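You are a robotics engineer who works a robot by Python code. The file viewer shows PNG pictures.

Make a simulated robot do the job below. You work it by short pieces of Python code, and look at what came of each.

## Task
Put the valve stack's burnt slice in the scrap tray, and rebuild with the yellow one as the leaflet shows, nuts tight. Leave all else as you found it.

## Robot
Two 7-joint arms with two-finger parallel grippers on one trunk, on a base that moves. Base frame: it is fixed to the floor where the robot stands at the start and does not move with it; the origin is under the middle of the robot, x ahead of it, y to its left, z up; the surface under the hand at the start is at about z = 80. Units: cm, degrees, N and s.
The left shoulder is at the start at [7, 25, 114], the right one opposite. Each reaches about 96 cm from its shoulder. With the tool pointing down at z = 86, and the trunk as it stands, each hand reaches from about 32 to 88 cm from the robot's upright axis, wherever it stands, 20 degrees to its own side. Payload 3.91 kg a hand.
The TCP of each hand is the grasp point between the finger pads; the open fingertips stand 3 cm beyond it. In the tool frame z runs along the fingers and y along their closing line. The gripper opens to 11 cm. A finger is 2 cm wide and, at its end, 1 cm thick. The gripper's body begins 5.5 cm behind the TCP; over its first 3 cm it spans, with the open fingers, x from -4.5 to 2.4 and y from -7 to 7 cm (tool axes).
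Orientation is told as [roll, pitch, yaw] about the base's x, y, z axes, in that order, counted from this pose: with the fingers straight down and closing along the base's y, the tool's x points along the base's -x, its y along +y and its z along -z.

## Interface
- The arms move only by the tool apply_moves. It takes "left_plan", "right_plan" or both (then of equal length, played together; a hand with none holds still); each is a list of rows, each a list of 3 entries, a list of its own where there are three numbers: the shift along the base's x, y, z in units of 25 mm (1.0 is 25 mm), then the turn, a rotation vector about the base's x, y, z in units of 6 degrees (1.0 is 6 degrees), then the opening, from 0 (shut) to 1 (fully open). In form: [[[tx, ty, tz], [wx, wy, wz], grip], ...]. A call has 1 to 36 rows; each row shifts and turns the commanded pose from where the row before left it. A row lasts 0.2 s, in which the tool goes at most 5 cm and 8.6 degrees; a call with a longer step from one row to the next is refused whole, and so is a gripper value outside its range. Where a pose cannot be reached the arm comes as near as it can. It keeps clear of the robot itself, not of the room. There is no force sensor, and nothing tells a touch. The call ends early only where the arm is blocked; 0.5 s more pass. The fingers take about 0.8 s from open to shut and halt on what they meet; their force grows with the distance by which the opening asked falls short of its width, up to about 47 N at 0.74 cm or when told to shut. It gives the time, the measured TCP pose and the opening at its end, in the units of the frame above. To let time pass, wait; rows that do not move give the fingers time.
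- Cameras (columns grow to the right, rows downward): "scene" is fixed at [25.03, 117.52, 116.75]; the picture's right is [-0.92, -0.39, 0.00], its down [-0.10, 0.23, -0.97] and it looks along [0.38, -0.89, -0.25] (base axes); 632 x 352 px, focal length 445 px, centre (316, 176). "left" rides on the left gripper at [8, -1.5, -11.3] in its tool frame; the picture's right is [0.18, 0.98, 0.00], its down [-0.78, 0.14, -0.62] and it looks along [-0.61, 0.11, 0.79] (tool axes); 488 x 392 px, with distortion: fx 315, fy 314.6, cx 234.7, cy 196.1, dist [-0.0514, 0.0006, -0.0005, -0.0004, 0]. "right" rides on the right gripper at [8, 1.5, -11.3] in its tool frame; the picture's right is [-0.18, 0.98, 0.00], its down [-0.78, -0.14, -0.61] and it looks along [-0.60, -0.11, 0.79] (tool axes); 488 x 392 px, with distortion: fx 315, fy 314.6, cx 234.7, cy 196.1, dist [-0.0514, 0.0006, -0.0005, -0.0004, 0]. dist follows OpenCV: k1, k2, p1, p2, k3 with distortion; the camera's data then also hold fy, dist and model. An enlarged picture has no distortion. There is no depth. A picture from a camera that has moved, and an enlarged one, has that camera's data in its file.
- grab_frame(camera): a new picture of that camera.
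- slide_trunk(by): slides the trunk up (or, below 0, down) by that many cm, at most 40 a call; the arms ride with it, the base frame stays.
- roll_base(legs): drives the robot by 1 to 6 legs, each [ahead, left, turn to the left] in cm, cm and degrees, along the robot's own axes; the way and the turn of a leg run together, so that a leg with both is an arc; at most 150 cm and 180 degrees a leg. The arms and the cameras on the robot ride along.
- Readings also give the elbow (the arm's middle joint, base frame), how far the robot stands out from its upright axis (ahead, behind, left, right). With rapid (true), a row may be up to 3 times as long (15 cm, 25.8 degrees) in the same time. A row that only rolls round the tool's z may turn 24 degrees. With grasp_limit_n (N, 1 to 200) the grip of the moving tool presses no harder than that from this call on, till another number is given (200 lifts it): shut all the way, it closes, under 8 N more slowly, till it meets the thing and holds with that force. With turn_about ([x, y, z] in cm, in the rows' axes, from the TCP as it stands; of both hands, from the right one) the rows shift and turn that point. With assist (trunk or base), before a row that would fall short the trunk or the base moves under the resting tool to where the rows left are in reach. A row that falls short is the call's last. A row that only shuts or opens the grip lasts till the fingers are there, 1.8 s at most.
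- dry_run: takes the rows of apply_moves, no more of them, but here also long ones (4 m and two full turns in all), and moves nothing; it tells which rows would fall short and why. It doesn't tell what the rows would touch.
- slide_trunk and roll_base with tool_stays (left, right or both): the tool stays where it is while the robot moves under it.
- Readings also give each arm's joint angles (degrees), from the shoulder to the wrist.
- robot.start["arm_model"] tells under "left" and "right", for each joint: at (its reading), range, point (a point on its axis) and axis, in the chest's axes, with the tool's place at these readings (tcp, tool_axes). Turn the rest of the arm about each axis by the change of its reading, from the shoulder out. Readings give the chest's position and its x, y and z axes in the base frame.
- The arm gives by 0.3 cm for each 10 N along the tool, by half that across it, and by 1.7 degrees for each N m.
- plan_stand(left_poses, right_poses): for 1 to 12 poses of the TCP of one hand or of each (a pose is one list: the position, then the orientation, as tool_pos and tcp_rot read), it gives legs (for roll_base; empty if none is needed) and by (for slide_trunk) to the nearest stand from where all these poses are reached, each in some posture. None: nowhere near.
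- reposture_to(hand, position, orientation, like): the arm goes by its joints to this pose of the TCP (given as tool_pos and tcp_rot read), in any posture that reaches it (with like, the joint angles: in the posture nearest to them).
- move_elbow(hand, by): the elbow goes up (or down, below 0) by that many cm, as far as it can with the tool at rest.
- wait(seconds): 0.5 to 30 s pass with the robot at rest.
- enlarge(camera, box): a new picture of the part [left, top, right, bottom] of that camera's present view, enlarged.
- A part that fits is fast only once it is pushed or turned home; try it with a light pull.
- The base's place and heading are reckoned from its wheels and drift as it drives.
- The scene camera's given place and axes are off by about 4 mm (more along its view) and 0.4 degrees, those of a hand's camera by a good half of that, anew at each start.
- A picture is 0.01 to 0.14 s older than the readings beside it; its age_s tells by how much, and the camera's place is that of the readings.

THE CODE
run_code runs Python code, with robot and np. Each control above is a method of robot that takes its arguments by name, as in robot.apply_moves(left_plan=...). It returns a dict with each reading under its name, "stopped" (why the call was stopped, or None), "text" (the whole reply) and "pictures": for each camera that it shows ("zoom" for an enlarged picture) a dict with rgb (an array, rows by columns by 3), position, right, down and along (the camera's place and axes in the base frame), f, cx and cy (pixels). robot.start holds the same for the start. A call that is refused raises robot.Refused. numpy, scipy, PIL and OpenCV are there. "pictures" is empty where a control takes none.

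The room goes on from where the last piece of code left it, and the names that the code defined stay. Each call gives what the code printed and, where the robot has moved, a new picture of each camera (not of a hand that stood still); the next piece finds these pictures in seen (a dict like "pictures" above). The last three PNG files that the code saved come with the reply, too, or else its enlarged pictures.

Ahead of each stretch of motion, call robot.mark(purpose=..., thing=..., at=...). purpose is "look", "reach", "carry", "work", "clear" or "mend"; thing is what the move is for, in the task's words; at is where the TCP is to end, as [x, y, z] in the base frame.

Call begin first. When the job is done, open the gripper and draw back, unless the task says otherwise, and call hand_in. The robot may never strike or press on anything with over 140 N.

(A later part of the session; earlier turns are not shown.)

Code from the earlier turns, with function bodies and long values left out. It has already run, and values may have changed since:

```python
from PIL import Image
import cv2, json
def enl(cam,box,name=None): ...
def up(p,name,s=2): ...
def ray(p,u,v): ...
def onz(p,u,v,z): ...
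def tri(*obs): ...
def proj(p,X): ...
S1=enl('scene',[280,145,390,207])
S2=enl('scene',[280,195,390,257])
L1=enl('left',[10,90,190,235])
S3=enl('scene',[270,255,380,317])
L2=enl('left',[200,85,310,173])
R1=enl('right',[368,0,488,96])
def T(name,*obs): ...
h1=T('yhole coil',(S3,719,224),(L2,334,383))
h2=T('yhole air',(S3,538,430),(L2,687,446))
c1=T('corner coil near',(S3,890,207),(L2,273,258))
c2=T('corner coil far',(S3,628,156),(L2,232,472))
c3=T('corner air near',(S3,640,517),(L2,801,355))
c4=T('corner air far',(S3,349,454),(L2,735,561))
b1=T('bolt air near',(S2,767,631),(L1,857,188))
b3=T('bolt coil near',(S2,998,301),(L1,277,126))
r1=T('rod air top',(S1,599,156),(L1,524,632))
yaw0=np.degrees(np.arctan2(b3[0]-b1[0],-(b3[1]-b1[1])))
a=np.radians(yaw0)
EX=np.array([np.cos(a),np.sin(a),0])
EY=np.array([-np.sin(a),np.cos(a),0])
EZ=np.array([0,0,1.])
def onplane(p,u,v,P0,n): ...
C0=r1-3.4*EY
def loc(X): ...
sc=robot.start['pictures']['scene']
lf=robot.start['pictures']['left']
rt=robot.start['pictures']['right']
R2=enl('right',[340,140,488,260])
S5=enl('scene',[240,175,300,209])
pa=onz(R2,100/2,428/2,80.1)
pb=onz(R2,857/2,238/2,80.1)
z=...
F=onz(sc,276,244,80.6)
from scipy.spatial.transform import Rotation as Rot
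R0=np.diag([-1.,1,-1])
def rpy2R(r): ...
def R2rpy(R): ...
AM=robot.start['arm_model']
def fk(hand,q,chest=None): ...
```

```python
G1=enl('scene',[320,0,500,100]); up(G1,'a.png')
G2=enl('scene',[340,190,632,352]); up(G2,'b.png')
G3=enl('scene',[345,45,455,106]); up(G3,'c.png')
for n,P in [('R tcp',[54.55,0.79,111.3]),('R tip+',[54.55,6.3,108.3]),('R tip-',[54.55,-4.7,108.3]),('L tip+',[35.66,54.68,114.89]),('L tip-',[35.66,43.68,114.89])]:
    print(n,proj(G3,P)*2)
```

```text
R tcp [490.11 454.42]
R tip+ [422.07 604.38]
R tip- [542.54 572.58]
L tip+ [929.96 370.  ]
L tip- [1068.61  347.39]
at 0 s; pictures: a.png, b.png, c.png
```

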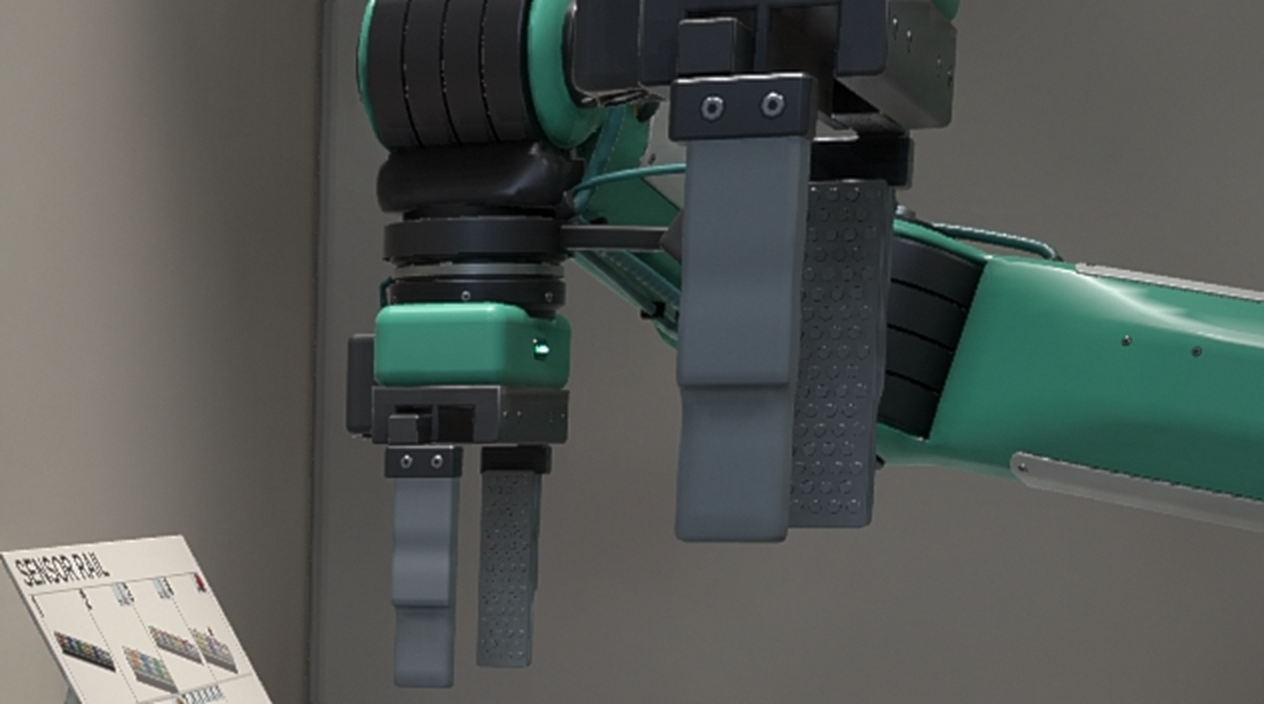

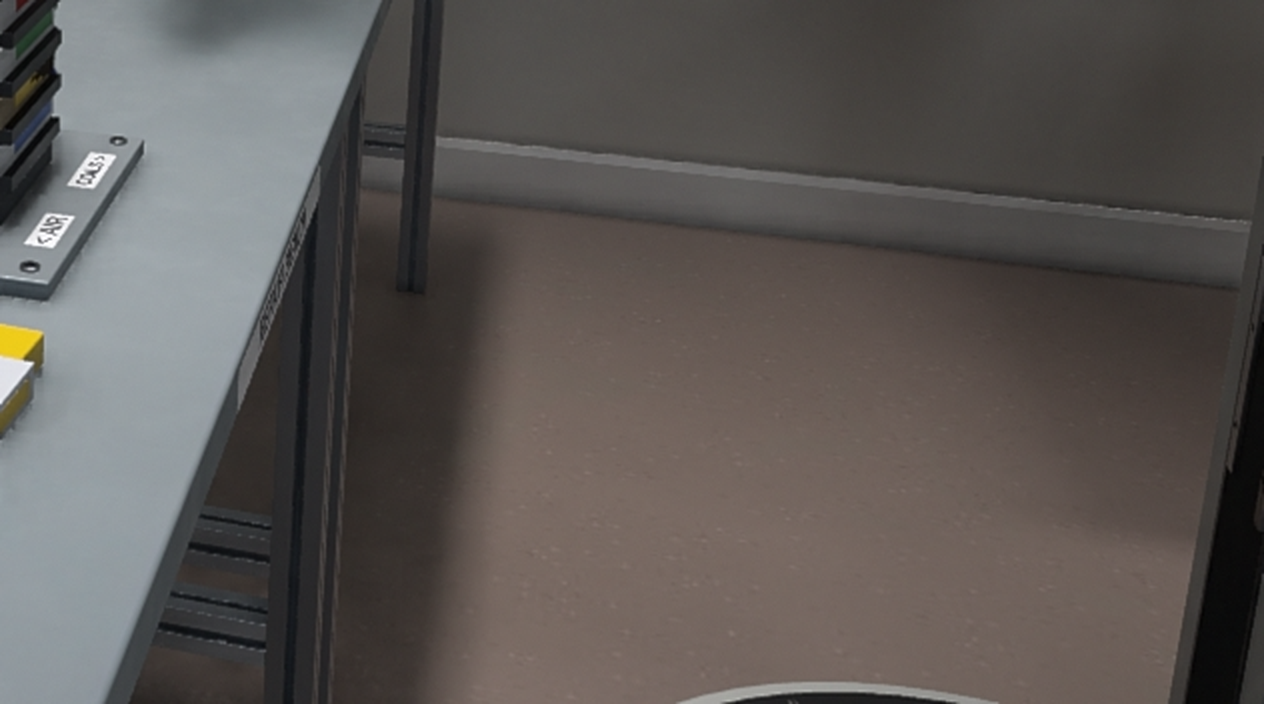

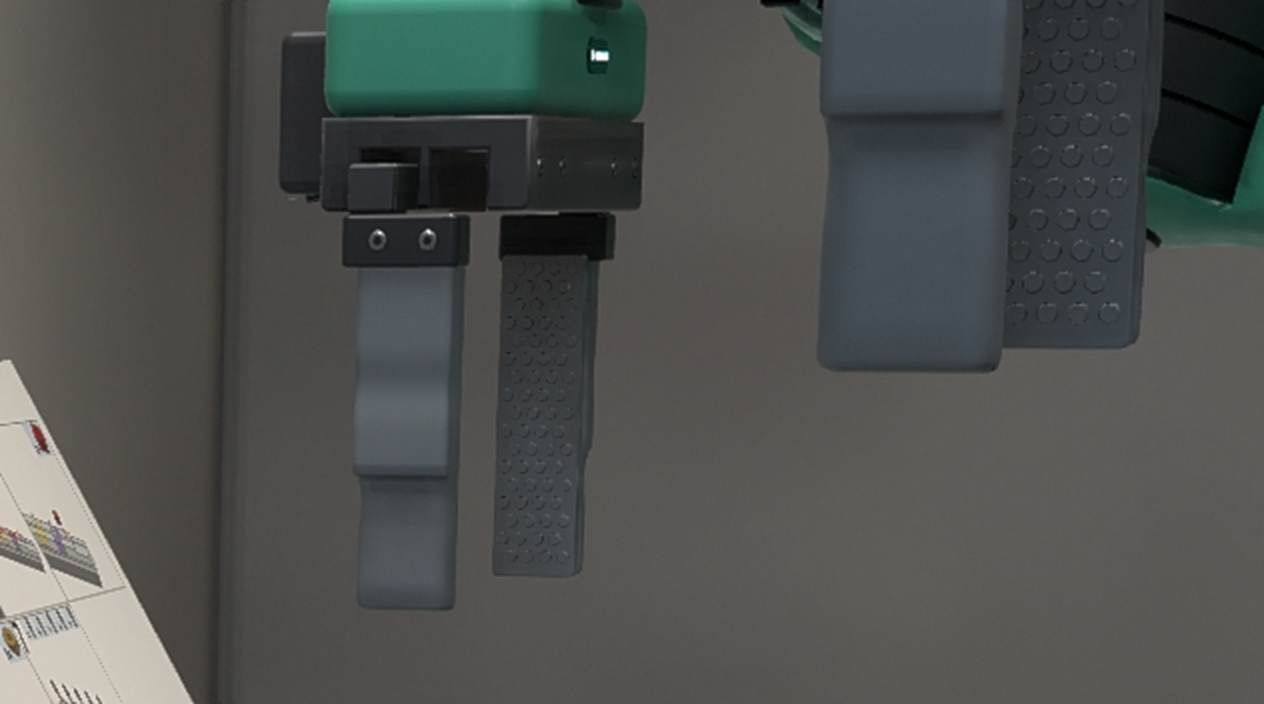

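```python
G=enl('scene',[360,220,440,290])
pts=[]
# rectify label on the table's front edge
P0=np.array([41.0,39.6,80.1]); W=1200;H=160
ys=np.linspace(30,-25,W); zs=np.linspace(1,-5,H)
mx=np.zeros((H,W),np.float32);my=mx.copy()
for i,zz in enumerate(zs):
    for j in range(0,W):
        q=proj(G,P0+ys[j]*EY+zz*EZ); mx[i,j],my[i,j]=q-0.5
Image.fromarray(cv2.remap(G['rgb'],mx,my,cv2.INTER_CUBIC)).save('a.png')
z=enl('left',[40,20,220,80]); Image.fromarray(z['rgb']).rotate(180).resize((976,784)).save('b.png')
def Rtool(psi,tilt):
    # fingers point down, leaning by tilt toward heading psi; camera on the upper side
    h=np.array([np.cos(np.radians(psi)),np.sin(np.radians(psi)),0]);t=np.radians(tilt)
    z=h*np.sin(t)-EZ*np.cos(t); x=h*np.cos(t)+EZ*np.sin(t); y=np.cross(z,x)
    return np.array([x,y,z]).T
print(R2rpy(Rtool(180,0)),R2rpy(Rtool(94,45)),R2rpy(Rtool(-86,45)))
rp=[list(np.r_[p,R2rpy(Rtool(ps,45))]) for p,ps in [([57,29,89],94),([57,29,104],94),([50,8,83],94),([66,8,83],94),([90,24,84],90)]]
lp=[list(np.r_[p,R2rpy(Rtool(ps,t))]) for p,ps,t in [([56.5,35.6,100],180,0),([50,58,83],-90,45),([56.5,35,89],-86,45)]]
print(robot.plan_stand(left_poses=lp,right_poses=rp)['text'])
```

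```text
[ 0.  0. -0.] [  0.  45. -86.] [-0. 45. 94.]
legs: [[22.5, 22.5, 0.0]]
by: 0.0
at 0 s; pictures: scene, a.png, b.png
```

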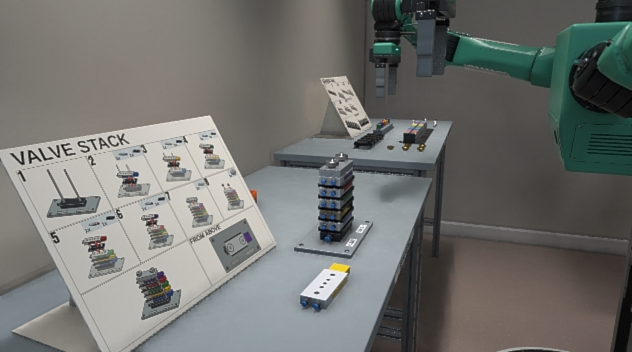

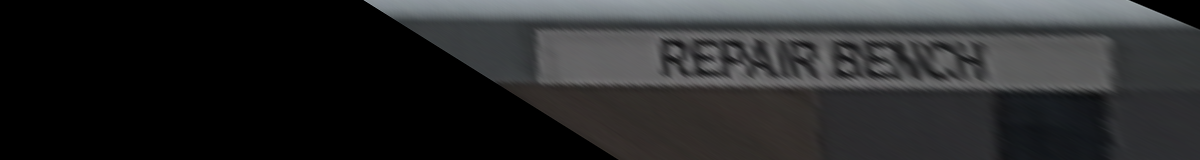

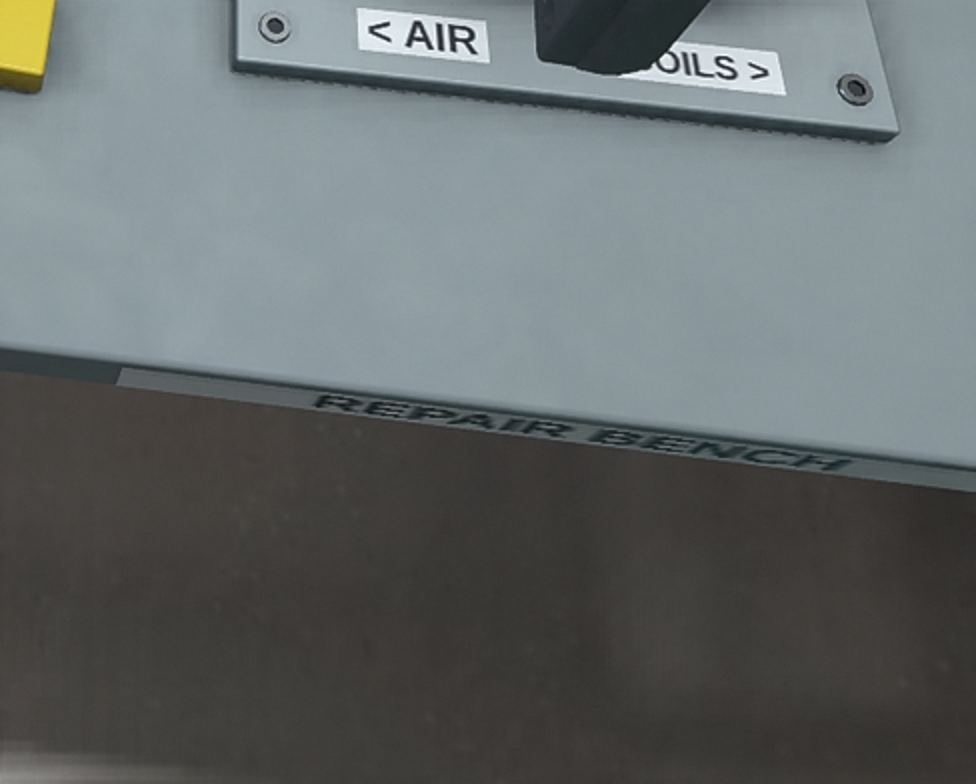

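```python
from scipy.optimize import least_squares
def chest_for(x,y,h,dz=0):
    Rz=Rot.from_euler('z',h,degrees=True).as_matrix()
    return {'chest position':np.array([x,y,114.05+dz])+Rz@np.array([0.5,0,0]),'chest axes':Rz.T}
def ik(hand,P,R,q0,chest,w=0.002):
    rg=np.array(AM[hand]['range'])
    def f(q):
        p,Rq,_=fk(hand,q,chest)
        return np.r_[p-P,Rot.from_matrix(Rq@R.T).as_rotvec()*30,w*(q-q0)]
    s=least_squares(f,np.clip(q0,rg[:,0]+2.1,rg[:,1]-2.1),bounds=(rg[:,0]+2,rg[:,1]-2),max_nfev=60)
    return s.x,np.linalg.norm(s.fun[:6])
for st in [(12,0,25),(12,18,0),(13,8,18),(14,12,15)]:
    ch=chest_for(*st); print('stand',st)
    q=np.array(robot.start['right_joint angles'])
    for p,ps,t in [([57,29,104],94,45),([57,29,89],94,45),([50,8,83],94,45),([66,8,83],94,45),([89,24,84],85,45)]:
        q,e=ik('right',np.array(p,float),Rtool(ps,t),q,ch); print(' R',p,q.round(0),round(e,2),fk('right',q,ch)[2][3].round(0))
    q=np.array(robot.start['left_joint angles'])
    for p,ps,t in [([56.5,35.6,100],180,0),([57,28.8,100],180,0),([48,44,83.5],180,0),([50,58,83],-90,45),([56.5,35,89],-86,45),([56.5,35,104],-86,45)]:
        q,e=ik('left',np.array(p,float),Rtool(ps,t),q,ch); print(' L',p,q.round(0),round(e,2),fk('left',q,ch)[2][3].round(0))
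```

```text
stand (12, 0, 25)
 R [57, 29, 104] [  70.   22.  -62.  113. -112.   71.   15.] 0.01 [ 67. -17. 102.]
 R [57, 29, 89] [  57.   25.  -70.  111. -124.   60.   10.] 0.0 [ 64. -20.  94.]
 R [50, 8, 83] [  40.   56.  -73.  138. -134.   48.   11.] 0.0 [ 57. -42.  96.]
 R [66, 8, 83] [  46.   56.  -66.  116. -102.   45.  -20.] 0.0 [ 59. -42.  98.]
 R [89, 24, 84] [ 63.  24. -63.  62. -93.  53. -37.] 0.0 [ 66. -19.  98.]
 L [56.5, 35.6, 100] [-64. 145.  64. 107. 108. -74.  40.] 1.08 [ 27.  58. 128.]
 L [57, 28.8, 100] [-64. 145.  68. 113. 107. -71.  47.] 5.06 [ 27.  58. 128.]
 L [48, 44, 83.5] [-64. 142.  36. 114.  97. -48.  38.] 0.0 [ 25.  60. 127.]
 L [50, 58, 83] [-64. 132.  24.  85. 162. -62.  56.] 5.66 [ 19.  63. 125.]
 L [56.5, 35, 89] [-64. 145.  38. 102. 162. -42.  82.] 3.36 [ 26.  59. 127.]
 L [56.5, 35, 104] [-58. 140.  49.  99. 162. -58.  92.] 0.0 [ 22.  59. 130.]
stand (12, 18, 0)
 R [57, 29, 104] [ 72.  19. -66. 114. -95.  68.  -4.] 0.0 [ 56. -19. 103.]
 R [57, 29, 89] [  59.   22.  -75.  112. -107.   58.  -12.] 0.0 [ 52. -20.  95.]
 R [50, 8, 83] [ 48.  57. -76. 130. -98.  47. -33.] 0.0 [ 37. -40.  99.]
 R [66, 8, 83] [ 54.  45. -70. 103. -82.  57. -50.] 0.0 [ 44. -34.  97.]
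 R [89, 24, 84] [ 68.   6. -69.  44. -80.  61. -61.] 0.0 [ 57.  -9. 100.]
 L [56.5, 35.6, 100] [-43. 145.  43. 126. 115. -58.  68.] 0.0 [ 43.  65. 138.]
 L [57, 28.8, 100] [-64. 145.  69. 123. 106. -74.  82.] 0.24 [ 50.  64. 128.]
 L [48, 44, 83.5] [-64. 128.  34. 139.  74. -56.  83.] 0.0 [ 43.  74. 124.]
 L [50, 58, 83] [-62.  86.  34. 113. 127. -57.  88.] 0.0 [ 18.  83. 112.]
 L [56.5, 35, 89] [-64. 124.  37. 126. 132. -20. 118.] 0.0 [ 41.  75. 123.]
 L [56.5, 35, 104] [-44. 119.  41. 129. 138. -37. 129.] 0.0 [ 35.  77. 128.]
stand (13, 8, 18)
 R [57, 29, 104] [  71.   25.  -64.  119. -107.   70.   12.] 0.01 [ 66. -18. 103.]
 R [57, 29, 89] [  57.   28.  -73.  117. -120.   58.    6.] 0.0 [ 62. -20.  95.]
 R [50, 8, 83] [  43.   63.  -77.  140. -126.   42.   -0.] 0.0 [ 52. -42. 100.]
 R [66, 8, 83] [ 49.  59. -69. 117. -93.  45. -31.] 0.0 [ 54. -40. 100.]
 R [89, 24, 84] [ 64.  25. -67.  65. -88.  53. -41.] 0.0 [ 64. -18.  99.]
 L [56.5, 35.6, 100] [-63. 145.  65. 115. 107. -73.  55.] 0.0 [ 34.  64. 129.]
 L [57, 28.8, 100] [-64. 145.  69. 119. 106. -71.  61.] 4.58 [ 35.  64. 128.]
 L [48, 44, 83.5] [-64. 139.  36. 125.  87. -50.  58.] 0.0 [ 31.  67. 126.]
 L [50, 58, 83] [-64. 124.  23.  94. 162. -57.  58.] 0.92 [ 23.  72. 123.]
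 L [56.5, 35, 89] [-64. 141.  37. 112. 162. -32.  86.] 1.05 [ 33.  66. 127.]
 L [56.5, 35, 104] [-50. 137.  43. 113. 162. -45.  98.] 0.0 [ 27.  66. 132.]
stand (14, 12, 15)
 R [57, 29, 104] [  65.   25.  -58.  123. -107.   75.   10.] 0.0 [ 64. -16. 100.]
 R [57, 29, 89] [  51.   29.  -67.  120. -120.   63.    2.] 0.0 [ 60. -20.  92.]
 R [50, 8, 83] [  37.   66.  -72.  141. -119.   42.  -10.] 0.0 [ 48. -42. 100.]
 R [66, 8, 83] [ 44.  60. -63. 117. -91.  48. -36.] 0.0 [ 51. -39.  99.]
 R [89, 24, 84] [ 62.  26. -64.  68. -89.  55. -43.] 0.0 [ 63. -17.  97.]
 L [56.5, 35.6, 100] [-63. 145.  67. 119. 106. -74.  63.] 0.0 [ 38.  66. 129.]
 L [57, 28.8, 100] [-64. 145.  71. 123. 106. -71.  67.] 5.02 [ 39.  66. 129.]
 L [48, 44, 83.5] [-64. 140.  36. 130.  82. -50.  68.] 0.0 [ 36.  69. 126.]
 L [50, 58, 83] [-64. 117.  26. 101. 155. -53.  65.] 0.0 [ 23.  76. 121.]
 L [56.5, 35, 89] [-64. 141.  36. 117. 162. -26.  88.] 0.24 [ 36.  69. 127.]
 L [56.5, 35, 104] [-47. 137.  41. 119. 162. -39. 102.] 0.0 [ 30.  69. 134.]
at 0 s; pictures: none, as the robot has not moved
```

```python
for st in [(12,14,10),(13,10,15),(10,10,20),(14,16,5)]:
    ch=chest_for(*st); print('stand',st)
    q=np.array(robot.start['right_joint angles'])
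    for p,ps,t in [([57,29,104],94,45),([57,29,89],94,45),([52,8,83],94,45),([68,8,83],94,45),([89,24,84],90,45)]:
        q,e=ik('right',np.array(p,float),Rtool(ps,t),q,ch); print(' R',p,q.round(0),round(e,2),fk('right',q,ch)[2][3].round(0))
    for q in ([80,40,80,110,80,100,0],[80,40,80,110,-100,-100,0],[80,40,-80,110,-80,100,0]):
      q=np.array(q,float)
      for p,ps,t in [([56.5,35.6,100],180,0),([57,28.8,100],180,0),([48,44,83.5],180,0),([50,58,83],-90,45),([56.5,35,89],-86,45),([56.5,35,104],-86,45)]:
        q,e=ik('left',np.array(p,float),Rtool(ps,t),q,ch); print(' L',p,q.round(0),round(e,2),fk('left',q,ch)[2][3].round(0))
      print()
      if st!=(12,14,10): break
```

```text
stand (12, 14, 10)
 R [57, 29, 104] [  69.   24.  -62.  119. -102.   71.    4.] 0.0 [ 61. -18. 102.]
 R [57, 29, 89] [  55.   27.  -70.  116. -114.   60.   -4.] 0.0 [ 56. -20.  94.]
 R [52, 8, 83] [  43.   62.  -72.  133. -105.   44.  -24.] 0.0 [ 44. -41. 100.]
 R [68, 8, 83] [ 50.  53. -65. 107. -85.  53. -45.] 0.0 [ 49. -36.  98.]
 R [89, 24, 84] [ 66.  17. -65.  53. -82.  61. -58.] 0.0 [ 60. -13.  99.]
 L [56.5, 35.6, 100] [138. -21. 145. 115.  60.  66. 109.] 18.32 [ 43.  31. 141.]
 L [57, 28.8, 100] [137. -21. 145. 113.  62.  71. 109.] 24.18 [ 44.  31. 141.]
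 L [48, 44, 83.5] [118. -21. 145. 129.  93.  51.  74.] 10.27 [ 51.  32. 131.]
 L [50, 58, 83] [ 98.  -8. 128. 104.  81.  97. 170.] 0.0 [ 54.  42. 119.]
 L [56.5, 35, 89] [113. -21. 145. 120.  91.  92. 170.] 9.68 [ 52.  33. 128.]
 L [56.5, 35, 104] [133. -21. 145. 129.  82.  93. 170.] 12.92 [ 45.  32. 139.]

 L [56.5, 35.6, 100] [ 138.  -21.  145.  115. -120.  -66.  -71.] 18.31 [ 43.  31. 141.]
 L [57, 28.8, 100] [ 137.  -21.  145.  113. -118.  -71.  -71.] 24.17 [ 44.  31. 141.]
 L [48, 44, 83.5] [ 118.  -21.  145.  129.  -87.  -51. -106.] 10.26 [ 51.  32. 131.]
 L [50, 58, 83] [ 105.   -3.  136.  104. -106.  -88.   -8.] 0.0 [ 53.  46. 123.]
 L [56.5, 35, 89] [114. -21. 145. 112. -93. -91.   6.] 7.8 [ 52.  33. 128.]
 L [56.5, 35, 104] [ 136.  -21.  145.  116. -106.  -96.   18.] 8.07 [ 44.  31. 140.]

 L [56.5, 35.6, 100] [  85.   40.  -76.  120.  -88.  101. -110.] 0.0 [ 42.  69. 112.]
 L [57, 28.8, 100] [  86.   30.  -78.  117.  -89.  101. -103.] 0.0 [ 47.  64. 112.]
 L [48, 44, 83.5] [  70.   59.  -89.  131. -108.   85. -117.] 0.0 [ 30.  76. 107.]
 L [50, 58, 83] [ 62.  79. -85. 104. -52.  64. -94.] 0.0 [ 16.  79. 110.]
 L [56.5, 35, 89] [ 72.  57. -87. 118. -72.  49. -49.] 0.0 [ 31.  76. 107.]
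 L [56.5, 35, 104] [ 86.  58. -79. 120. -61.  60. -40.] 0.0 [ 31.  76. 113.]

stand (13, 10, 15)
 R [57, 29, 104] [  70.   24.  -63.  119. -105.   70.   10.] 0.0 [ 64. -18. 102.]
 R [57, 29, 89] [  56.   27.  -72.  117. -119.   59.    3.] 0.0 [ 60. -20.  94.]
 R [52, 8, 83] [  44.   63.  -76.  136. -116.   42.  -10.] 0.0 [ 49. -42. 100.]
 R [68, 8, 83] [ 50.  56. -67. 112. -89.  48. -37.] 0.0 [ 53. -39.  99.]
 R [89, 24, 84] [ 65.  21. -66.  60. -84.  58. -51.] 0.0 [ 63. -16.  99.]
 L [56.5, 35.6, 100] [137. -21. 145. 111.  59.  68. 107.] 18.23 [ 43.  30. 141.]
 L [57, 28.8, 100] [136. -21. 145. 111.  62.  72. 106.] 24.1 [ 43.  30. 140.]
 L [48, 44, 83.5] [118. -21. 145. 125.  90.  50.  74.] 9.86 [ 50.  32. 130.]
 L [50, 58, 83] [ 86. -15. 113.  98.  90. 112. 170.] 0.4 [ 53.  38. 111.]
 L [56.5, 35, 89] [113. -21. 145. 116.  88.  92. 170.] 9.66 [ 51.  32. 128.]
 L [56.5, 35, 104] [133. -21. 145. 125.  78.  94. 170.] 12.89 [ 45.  30. 139.]

stand (10, 10, 20)
 R [57, 29, 104] [  66.   30.  -58.  119. -105.   72.    7.] 0.0 [ 63. -17. 101.]
 R [57, 29, 89] [  52.   33.  -65.  117. -117.   60.   -0.] 0.0 [ 59. -20.  94.]
 R [52, 8, 83] [  39.   68.  -69.  135. -112.   39.  -14.] 0.0 [ 48. -42. 102.]
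 R [68, 8, 83] [ 45.  61. -61. 110. -86.  48. -41.] 0.0 [ 52. -38. 100.]
 R [89, 24, 84] [ 63.  26. -62.  58. -83.  59. -54.] 0.0 [ 62. -15.  99.]
 L [56.5, 35.6, 100] [128. -21. 145.  89.  56.  79. 119.] 21.51 [ 42.  34. 136.]
 L [57, 28.8, 100] [ 95. -21. 145.   4.  41. 113. 170.] 25.33 [ 48.  36. 116.]
 L [48, 44, 83.5] [ 75.  -9. 144.   4.  34. 102. 167.] 29.55 [ 46.  44. 103.]
 L [50, 58, 83] [ 89. -19. 116.  94.  90. 109. 170.] 3.8 [ 48.  38. 113.]
 L [56.5, 35, 89] [110. -21. 145. 107.  88.  94. 170.] 14.2 [ 47.  36. 126.]
 L [56.5, 35, 104] [129. -21. 145. 116.  78.  98. 170.] 17.0 [ 41.  34. 137.]

stand (14, 16, 5)
 R [57, 29, 104] [  68.   20.  -62.  120. -101.   72.    3.] 0.0 [ 60. -17. 101.]
 R [57, 29, 89] [  55.   24.  -71.  117. -114.   61.   -6.] 0.0 [ 55. -20.  93.]
 R [52, 8, 83] [  43.   60.  -72.  133. -103.   47.  -27.] 0.0 [ 42. -41.  99.]
 R [68, 8, 83] [ 50.  49. -65. 107. -85.  56. -46.] 0.0 [ 47. -36.  97.]
 R [89, 24, 84] [ 65.  13. -66.  54. -83.  62. -58.] 0.0 [ 60. -12.  98.]
 L [56.5, 35.6, 100] [143. -21. 145. 126.  62.  61. 106.] 16.62 [ 44.  30. 143.]
 L [57, 28.8, 100] [142. -21. 145. 126.  65.  66. 104.] 22.47 [ 44.  30. 143.]
 L [48, 44, 83.5] [118. -21. 145. 137. 101.  50.  68.] 8.63 [ 54.  31. 131.]
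 L [50, 58, 83] [104.   1. 134. 112.  76.  87. 165.] 0.0 [ 58.  47. 123.]
 L [56.5, 35, 89] [115. -21. 145. 127.  93.  91. 170.] 7.27 [ 55.  31. 129.]
 L [56.5, 35, 104] [136. -21. 145. 136.  83.  91. 170.] 10.79 [ 48.  30. 140.]
at 0 s; pictures: none, as the robot has not moved
```

```python
robot.mark(purpose="reach",thing="valve stack's nuts",at=[56.5,35.6,99.6])
st=robot.roll_base(legs=[[13.2,12.9,10]])
print(st['text'])
```

```text
time_s: 1.6
left_tool_pos: [38.12, 68.42, 118.23]
left_tcp_rot: [0.2, -0.1, 10.1]
left_opening: 11.0
left_joint angles: [27.2, 115.9, -5.4, 117.3, 121.6, -99.0, 22.4]
left_elbow: [1.49, 74.34, 130.11]
right_tool_pos: [65.12, 24.41, 111.51]
right_tcp_rot: [0.1, 0.0, 10.3]
right_opening: 11.0
right_joint angles: [100.5, 16.3, -78.6, 92.8, -79.0, 103.5, -101.1]
right_elbow: [62.59, -11.42, 121.55]
trunk travel left (down, up): [-57.5, 36.5]
robot x, y, heading: [11.73, 14.56, 10.3]
stands out: [58.8, 29.0, 69.3, 41.5]
chest position: [11.98, 14.18, 114.02]
chest axes: [[0.9842, 0.1773, -0.0012], [-0.1773, 0.9842, 0.0005], [0.0013, -0.0003, 1.0]]
at 2 s; pictures: scene, right, left
```

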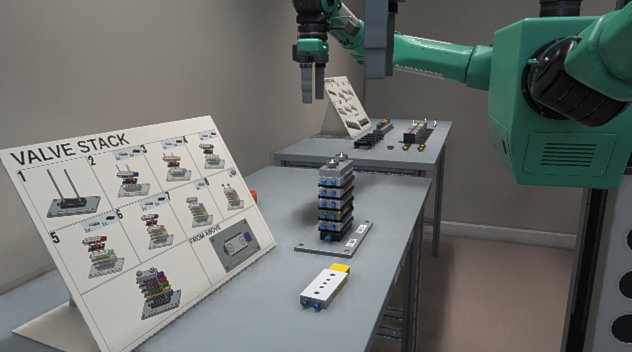

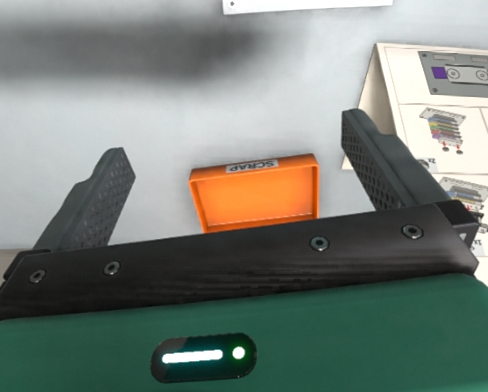

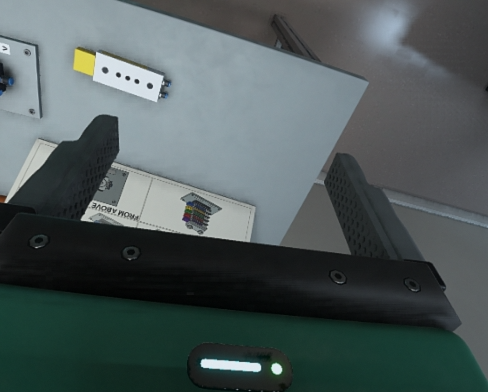

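```python
P1=dict(seen)
TR=enl('right',[175,130,335,258]); up(TR,'a.png')
FA=enl('right',[60,135,160,215]); up(FA,'b.png')
FB=enl('right',[320,100,420,180]); up(FB,'c.png')
for p in (TR,FA,FB): print({a:b for a,b in p.items() if a!='rgb'})
Rr=rpy2R(st['right_tcp_rot']); Pr=np.array(st['right_tool_pos'])
print(Rr.T@(TR['position']-Pr), Rr.T@TR['right'],Rr.T@TR['down'],Rr.T@TR['along'])
for sx in (1,-1):
    print(proj(FA,Pr+Rr@np.array([sx,-5.5,3]))*2,proj(FB,Pr+Rr@np.array([sx,5.5,3]))*2)
```

```text
{'position': array([ 57.04,  24.45, 122.75]), 'right': array([0., 1., 0.]), 'down': array([ 0.79, -0.  ,  0.62]), 'along': array([ 0.62,  0.  , -0.79]), 'f': 954.9, 'cx': 181.5, 'cy': 202.0, 'age_s': 0.021}
{'position': array([ 57.04,  24.45, 122.75]), 'right': array([0., 1., 0.]), 'down': array([ 0.79, -0.  ,  0.62]), 'along': array([ 0.62,  0.  , -0.79]), 'f': 1494.3, 'cx': 843.1, 'cy': 297.7, 'age_s': 0.021}
{'position': array([ 57.04,  24.45, 122.75]), 'right': array([0., 1., 0.]), 'down': array([ 0.79, -0.  ,  0.62]), 'along': array([ 0.62,  0.  , -0.79]), 'f': 1475.0, 'cx': -401.2, 'cy': 464.1, 'age_s': 0.021}
[  7.94   1.5  -11.24] [-0.18  0.98  0.  ] [-0.77 -0.14 -0.62] [-0.61 -0.11  0.79]
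[647.23 146.9 ] [220.33 142.67]
[781.57 443.78] [209.26 483.72]
at 2 s; pictures: a.png, b.png, c.png
```

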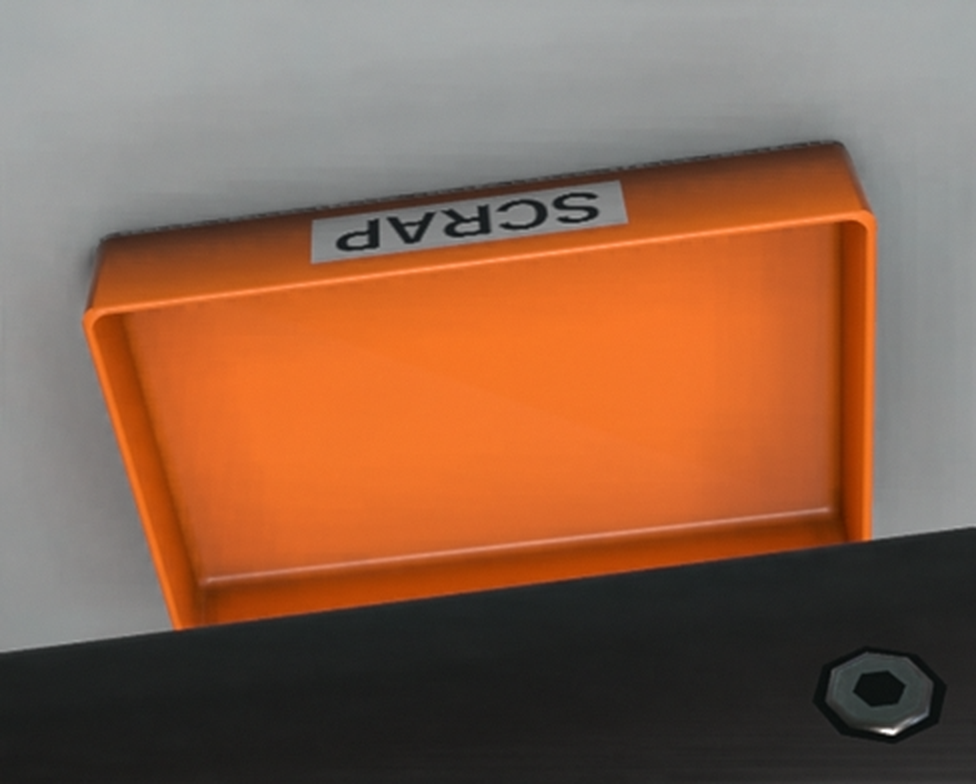

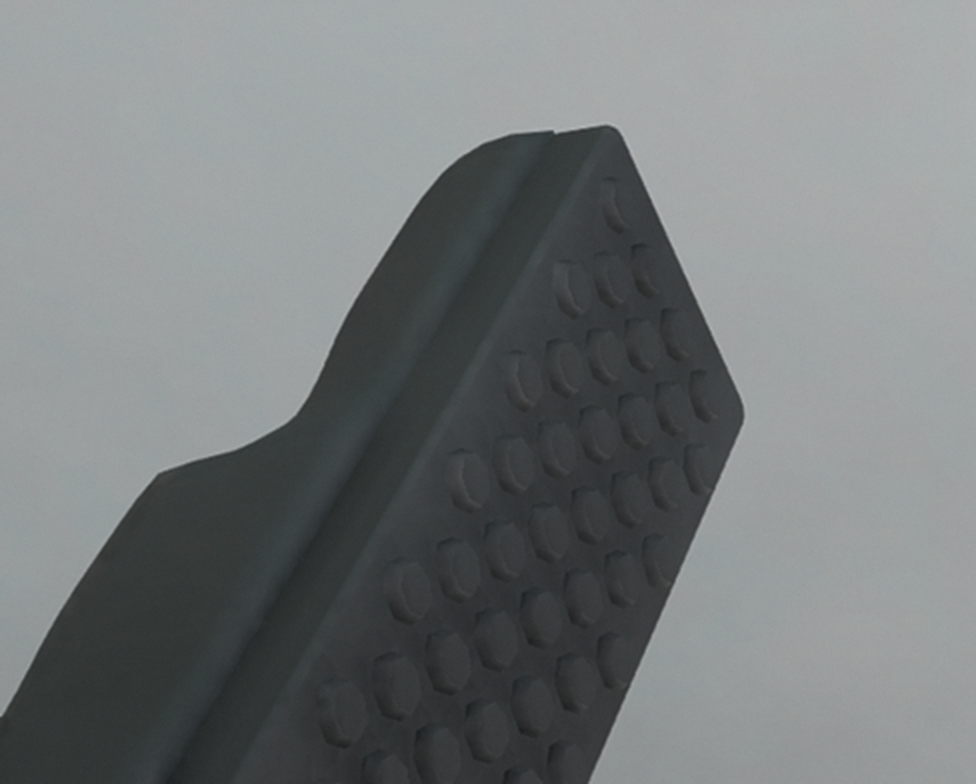

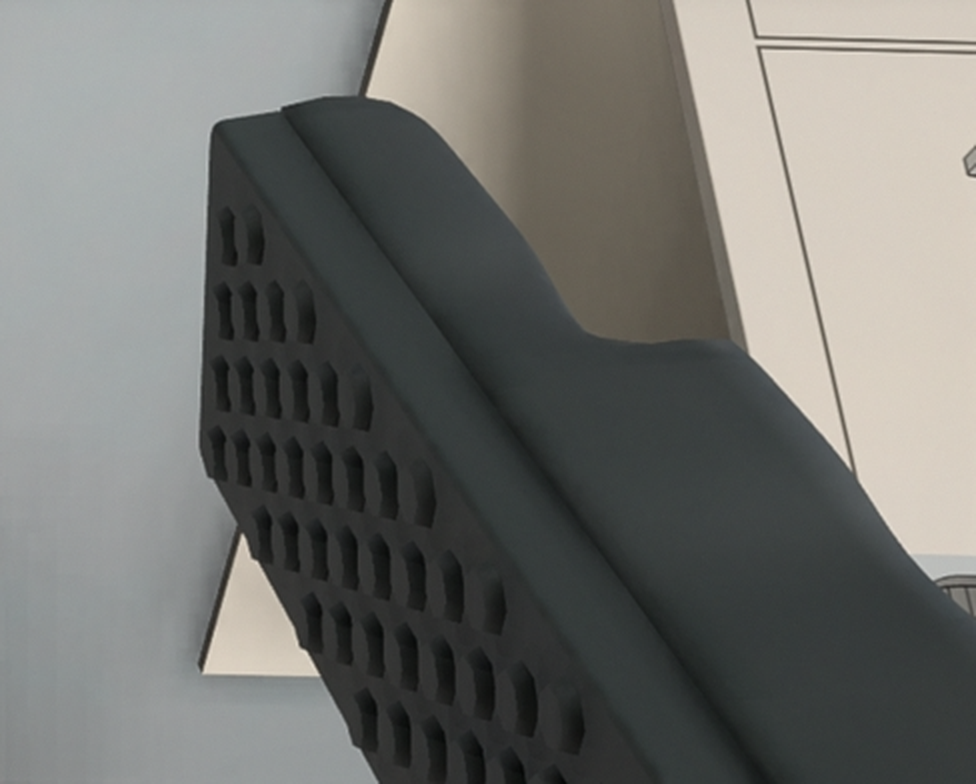

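```python
for n,u,v,z in [('nl bot',104,238,80.1),('nr bot',840,143,80.1),('nl top',84,312,83.6),('nr top',877,212,83.6),('fl floor',201,583,80.4),('fr floor',831,511,80.4)]:
    print(n,onz(TR,u/2,v/2,z))
# commanded poses kept as [x,y,z,psi,tilt,grip]
CMD={'right':np.array([65.12,24.41,111.45,190.2,0,1.0]),'left':np.array([38.12,68.42,118.05,190.1,0,1.0])}
LOG=[]
def PR(c): return np.array(c[:3],float),Rtool(c[3],c[4])
def row(a,b):
    Pa,Ra=PR(a);Pb,Rb=PR(b)
    return [[float(x) for x in (Pb-Pa)/2.5],[float(x) for x in np.degrees(Rot.from_matrix(Rb@Ra.T).as_rotvec())/6],float(np.clip(b[5],0,1))]
def seg(a,b,v=4.0,w=8.3,n=None,ease=False):
    a=np.array(a,float);b=np.array(b,float)
    need=max(np.linalg.norm(b[:3]-a[:3])/v,np.hypot(b[3]-a[3],b[4]-a[4])/w,1e-9)
    if n is None: n=max(1,int(np.ceil(need*(1.35 if ease else 1)-1e-6)))
    t=np.arange(1,n+1)/n
    if ease: t=t-0.33*np.sin(2*np.pi*t)/(2*np.pi)
    return [a+(b-a)*s for s in t]
def curve(pts,v=4.0,w=8.0,r=3.0,acc=1.6):
    # polyline with rounded corners, with gentle start and stop
    pts=[np.array(p,float) for p in pts]; D=[pts[0]]
    for i in range(1,len(pts)-1):
        a,b,c=pts[i-1],pts[i],pts[i+1]
        la=np.linalg.norm(b[:3]-a[:3]);lc=np.linalg.norm(c[:3]-b[:3])
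        ri=r[i-1] if hasattr(r,'__len__') else r
        p0=b+(a-b)*min(ri/max(la,1e-6),0.5);p2=b+(c-b)*min(ri/max(lc,1e-6),0.5)
        for s in np.linspace(0,1,12): D.append((1-s)**2*p0+2*s*(1-s)*b+s*s*p2)
    D.append(pts[-1]);D=np.array(D);d=np.diff(D,axis=0)
    dt=np.maximum(np.linalg.norm(d[:,:3],axis=1)/v,np.hypot(d[:,3],d[:,4])/w)+1e-9
    S=np.r_[0,np.cumsum(dt)];L=S[-1];ta=min(v/acc,np.sqrt(L*v/acc))
    pk=ta/(v/acc);Tt=L/pk+ta;n=int(np.ceil(Tt));t=np.arange(1,n+1)/n*Tt
    s=np.where(t<ta,pk*t*t/(2*ta),np.where(t>Tt-ta,L-pk*(Tt-t)**2/(2*ta),pk*(t-ta/2)))
    return [np.array([np.interp(x,S,D[:,k]) for k in range(6)]) for x in s]
def rows_of(hand,traj):
    out=[];a=CMD[hand]
    for b in traj: out.append(row(a,b));a=b
    return out
def report(hand,s):
    P,R=PR(CMD[hand]);dp=np.array(s[hand+'_tool_pos'])-P
    dr=np.degrees(Rot.from_matrix(rpy2R(s[hand+'_tcp_rot'])@R.T).as_rotvec())
    LOG.append((hand,CMD[hand].copy(),dp,dr,s[hand+'_opening']))
    print(hand,'t',s['time_s'],'cmd',CMD[hand],'d',dp,'dr',dr,'open',s[hand+'_opening'],'q',np.array(s[hand+'_joint angles']).round(0),'elb',np.array(s[hand+'_elbow']).round(0),'stop',s['stopped'])
def go(hand=None,traj=None,both=None,**kw):
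    global st
    plans=both or {hand:traj}
    n=max(len(t) for t in plans.values())
    plans={h:list(t)+[t[-1]]*(n-len(t)) for h,t in plans.items()}
    for i in range(0,n,36):
        st=robot.apply_moves(**{h+'_plan':rows_of(h,t[i:i+36]) for h,t in plans.items()},**kw)
        for h,t in plans.items(): CMD[h]=np.array(t[i:i+36][-1],float); report(h,st)
        if st['stopped']:
            print(st['text']); raise RuntimeError('stopped')
    return st
def dry(hand,traj):
    print(len(traj),robot.dry_run(**{hand+'_plan':rows_of(hand,traj[:36])})['text'])
w1=[60.5,27.5,108.5,100,0,0.75]; w2=[57.0,28.8,104,-50,0,0.45]
dry('right',seg(CMD['right'],w1)+seg(w1,w2))
```

```text
nl bot [84.88 17.58 80.1 ]
nr bot [82.03 36.7  80.1 ]
nl top [84.81 17.45 83.6 ]
nr top [81.89 36.88 83.6 ]
fl floor [97.18 19.51 80.4 ]
fr floor [94.31 38.25 80.4 ]
30 every row is in reach
at 2 s; pictures: scene
```

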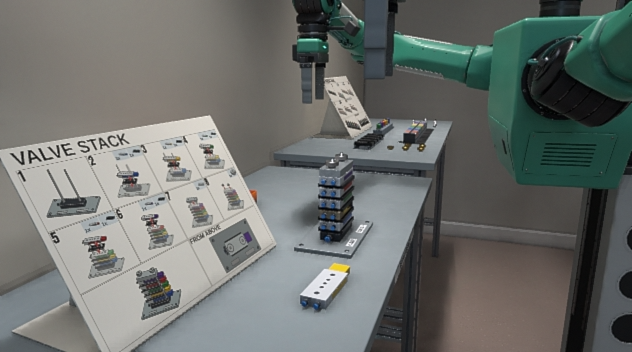

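```python
robot.mark(purpose="reach",thing="coil-side nut",at=[57.0,28.8,99.6])
w1=[59.5,27.8,108,60,0,0.75]
go('right',seg(CMD['right'],w1))
def cam(hand,p,c=None):
    # picture p with the camera pose rebuilt from the commanded pose and the mount
    c=CMD[hand] if c is None else c
    P,R=PR(c);t,Rc=HE[hand];M=R@Rc
    q=dict(p);q['position']=P+R@t;q['right'],q['down'],q['along']=M.T;return q
def nominal(hand):
    s=1 if hand=='right' else -1
    al=np.array([-0.605,-0.109*s,0.7887]);al/=np.linalg.norm(al)
    ri=np.array([-0.178*s,0.984,0]);ri-=al*(al@ri);ri/=np.linalg.norm(ri)
    return np.array([8,1.5*s,-11.3]),np.array([ri,np.cross(al,ri),al]).T
HE={h:nominal(h) for h in ('left','right')}
print(HE['right'])
print(proj(cam('right',seen['right']),[57,28.8,98]),proj(cam('right',seen['right']),[56.5,35.6,98]))
```

```text
right t 6.1 cmd [ 59.5   27.8  108.    60.     0.     0.75] d [ 0.25  0.06 -0.2 ] dr [-0.16  0.32  0.1 ] open 8.21 q [110.  13. -93.  98. -70.  88.  35.] elb [ 61.  -9. 127.] stop None
(array([  8. ,   1.5, -11.3]), array([[-0.18, -0.78, -0.61],
       [ 0.98, -0.14, -0.11],
       [-0.  , -0.61,  0.79]]))
[197.93 111.85] [116.63  39.08]
at 6 s; pictures: scene, right, left
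```

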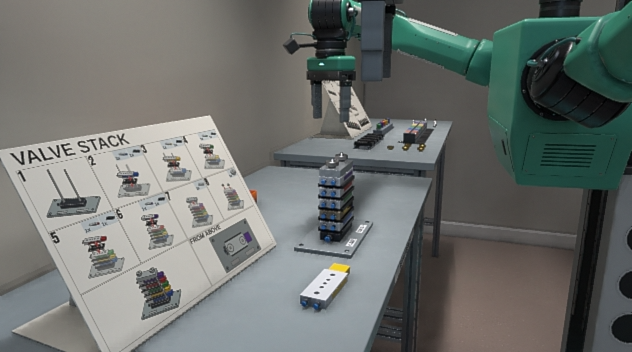

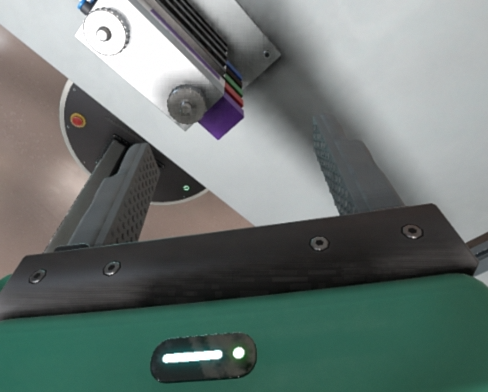

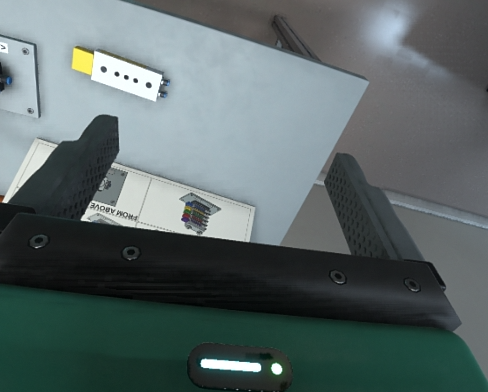

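```python
PICS={}
def shot(key,camn,box,fn=None,s=2):
    p=enl(camn,box); p['cmd']=CMD[camn].copy() if camn in CMD else {h:CMD[h].copy() for h in CMD}; p['cam']=camn
    PICS[key]=p
    if fn: up(p,fn,s)
    return p
shot('r1a','right',[65,0,255,152],'a.png')
shot('r1b','right',[150,30,300,150],'b.png')
shot('s1','scene',[270,70,390,137],'c.png')
```

```text
at 6 s; pictures: a.png, b.png, c.png
```

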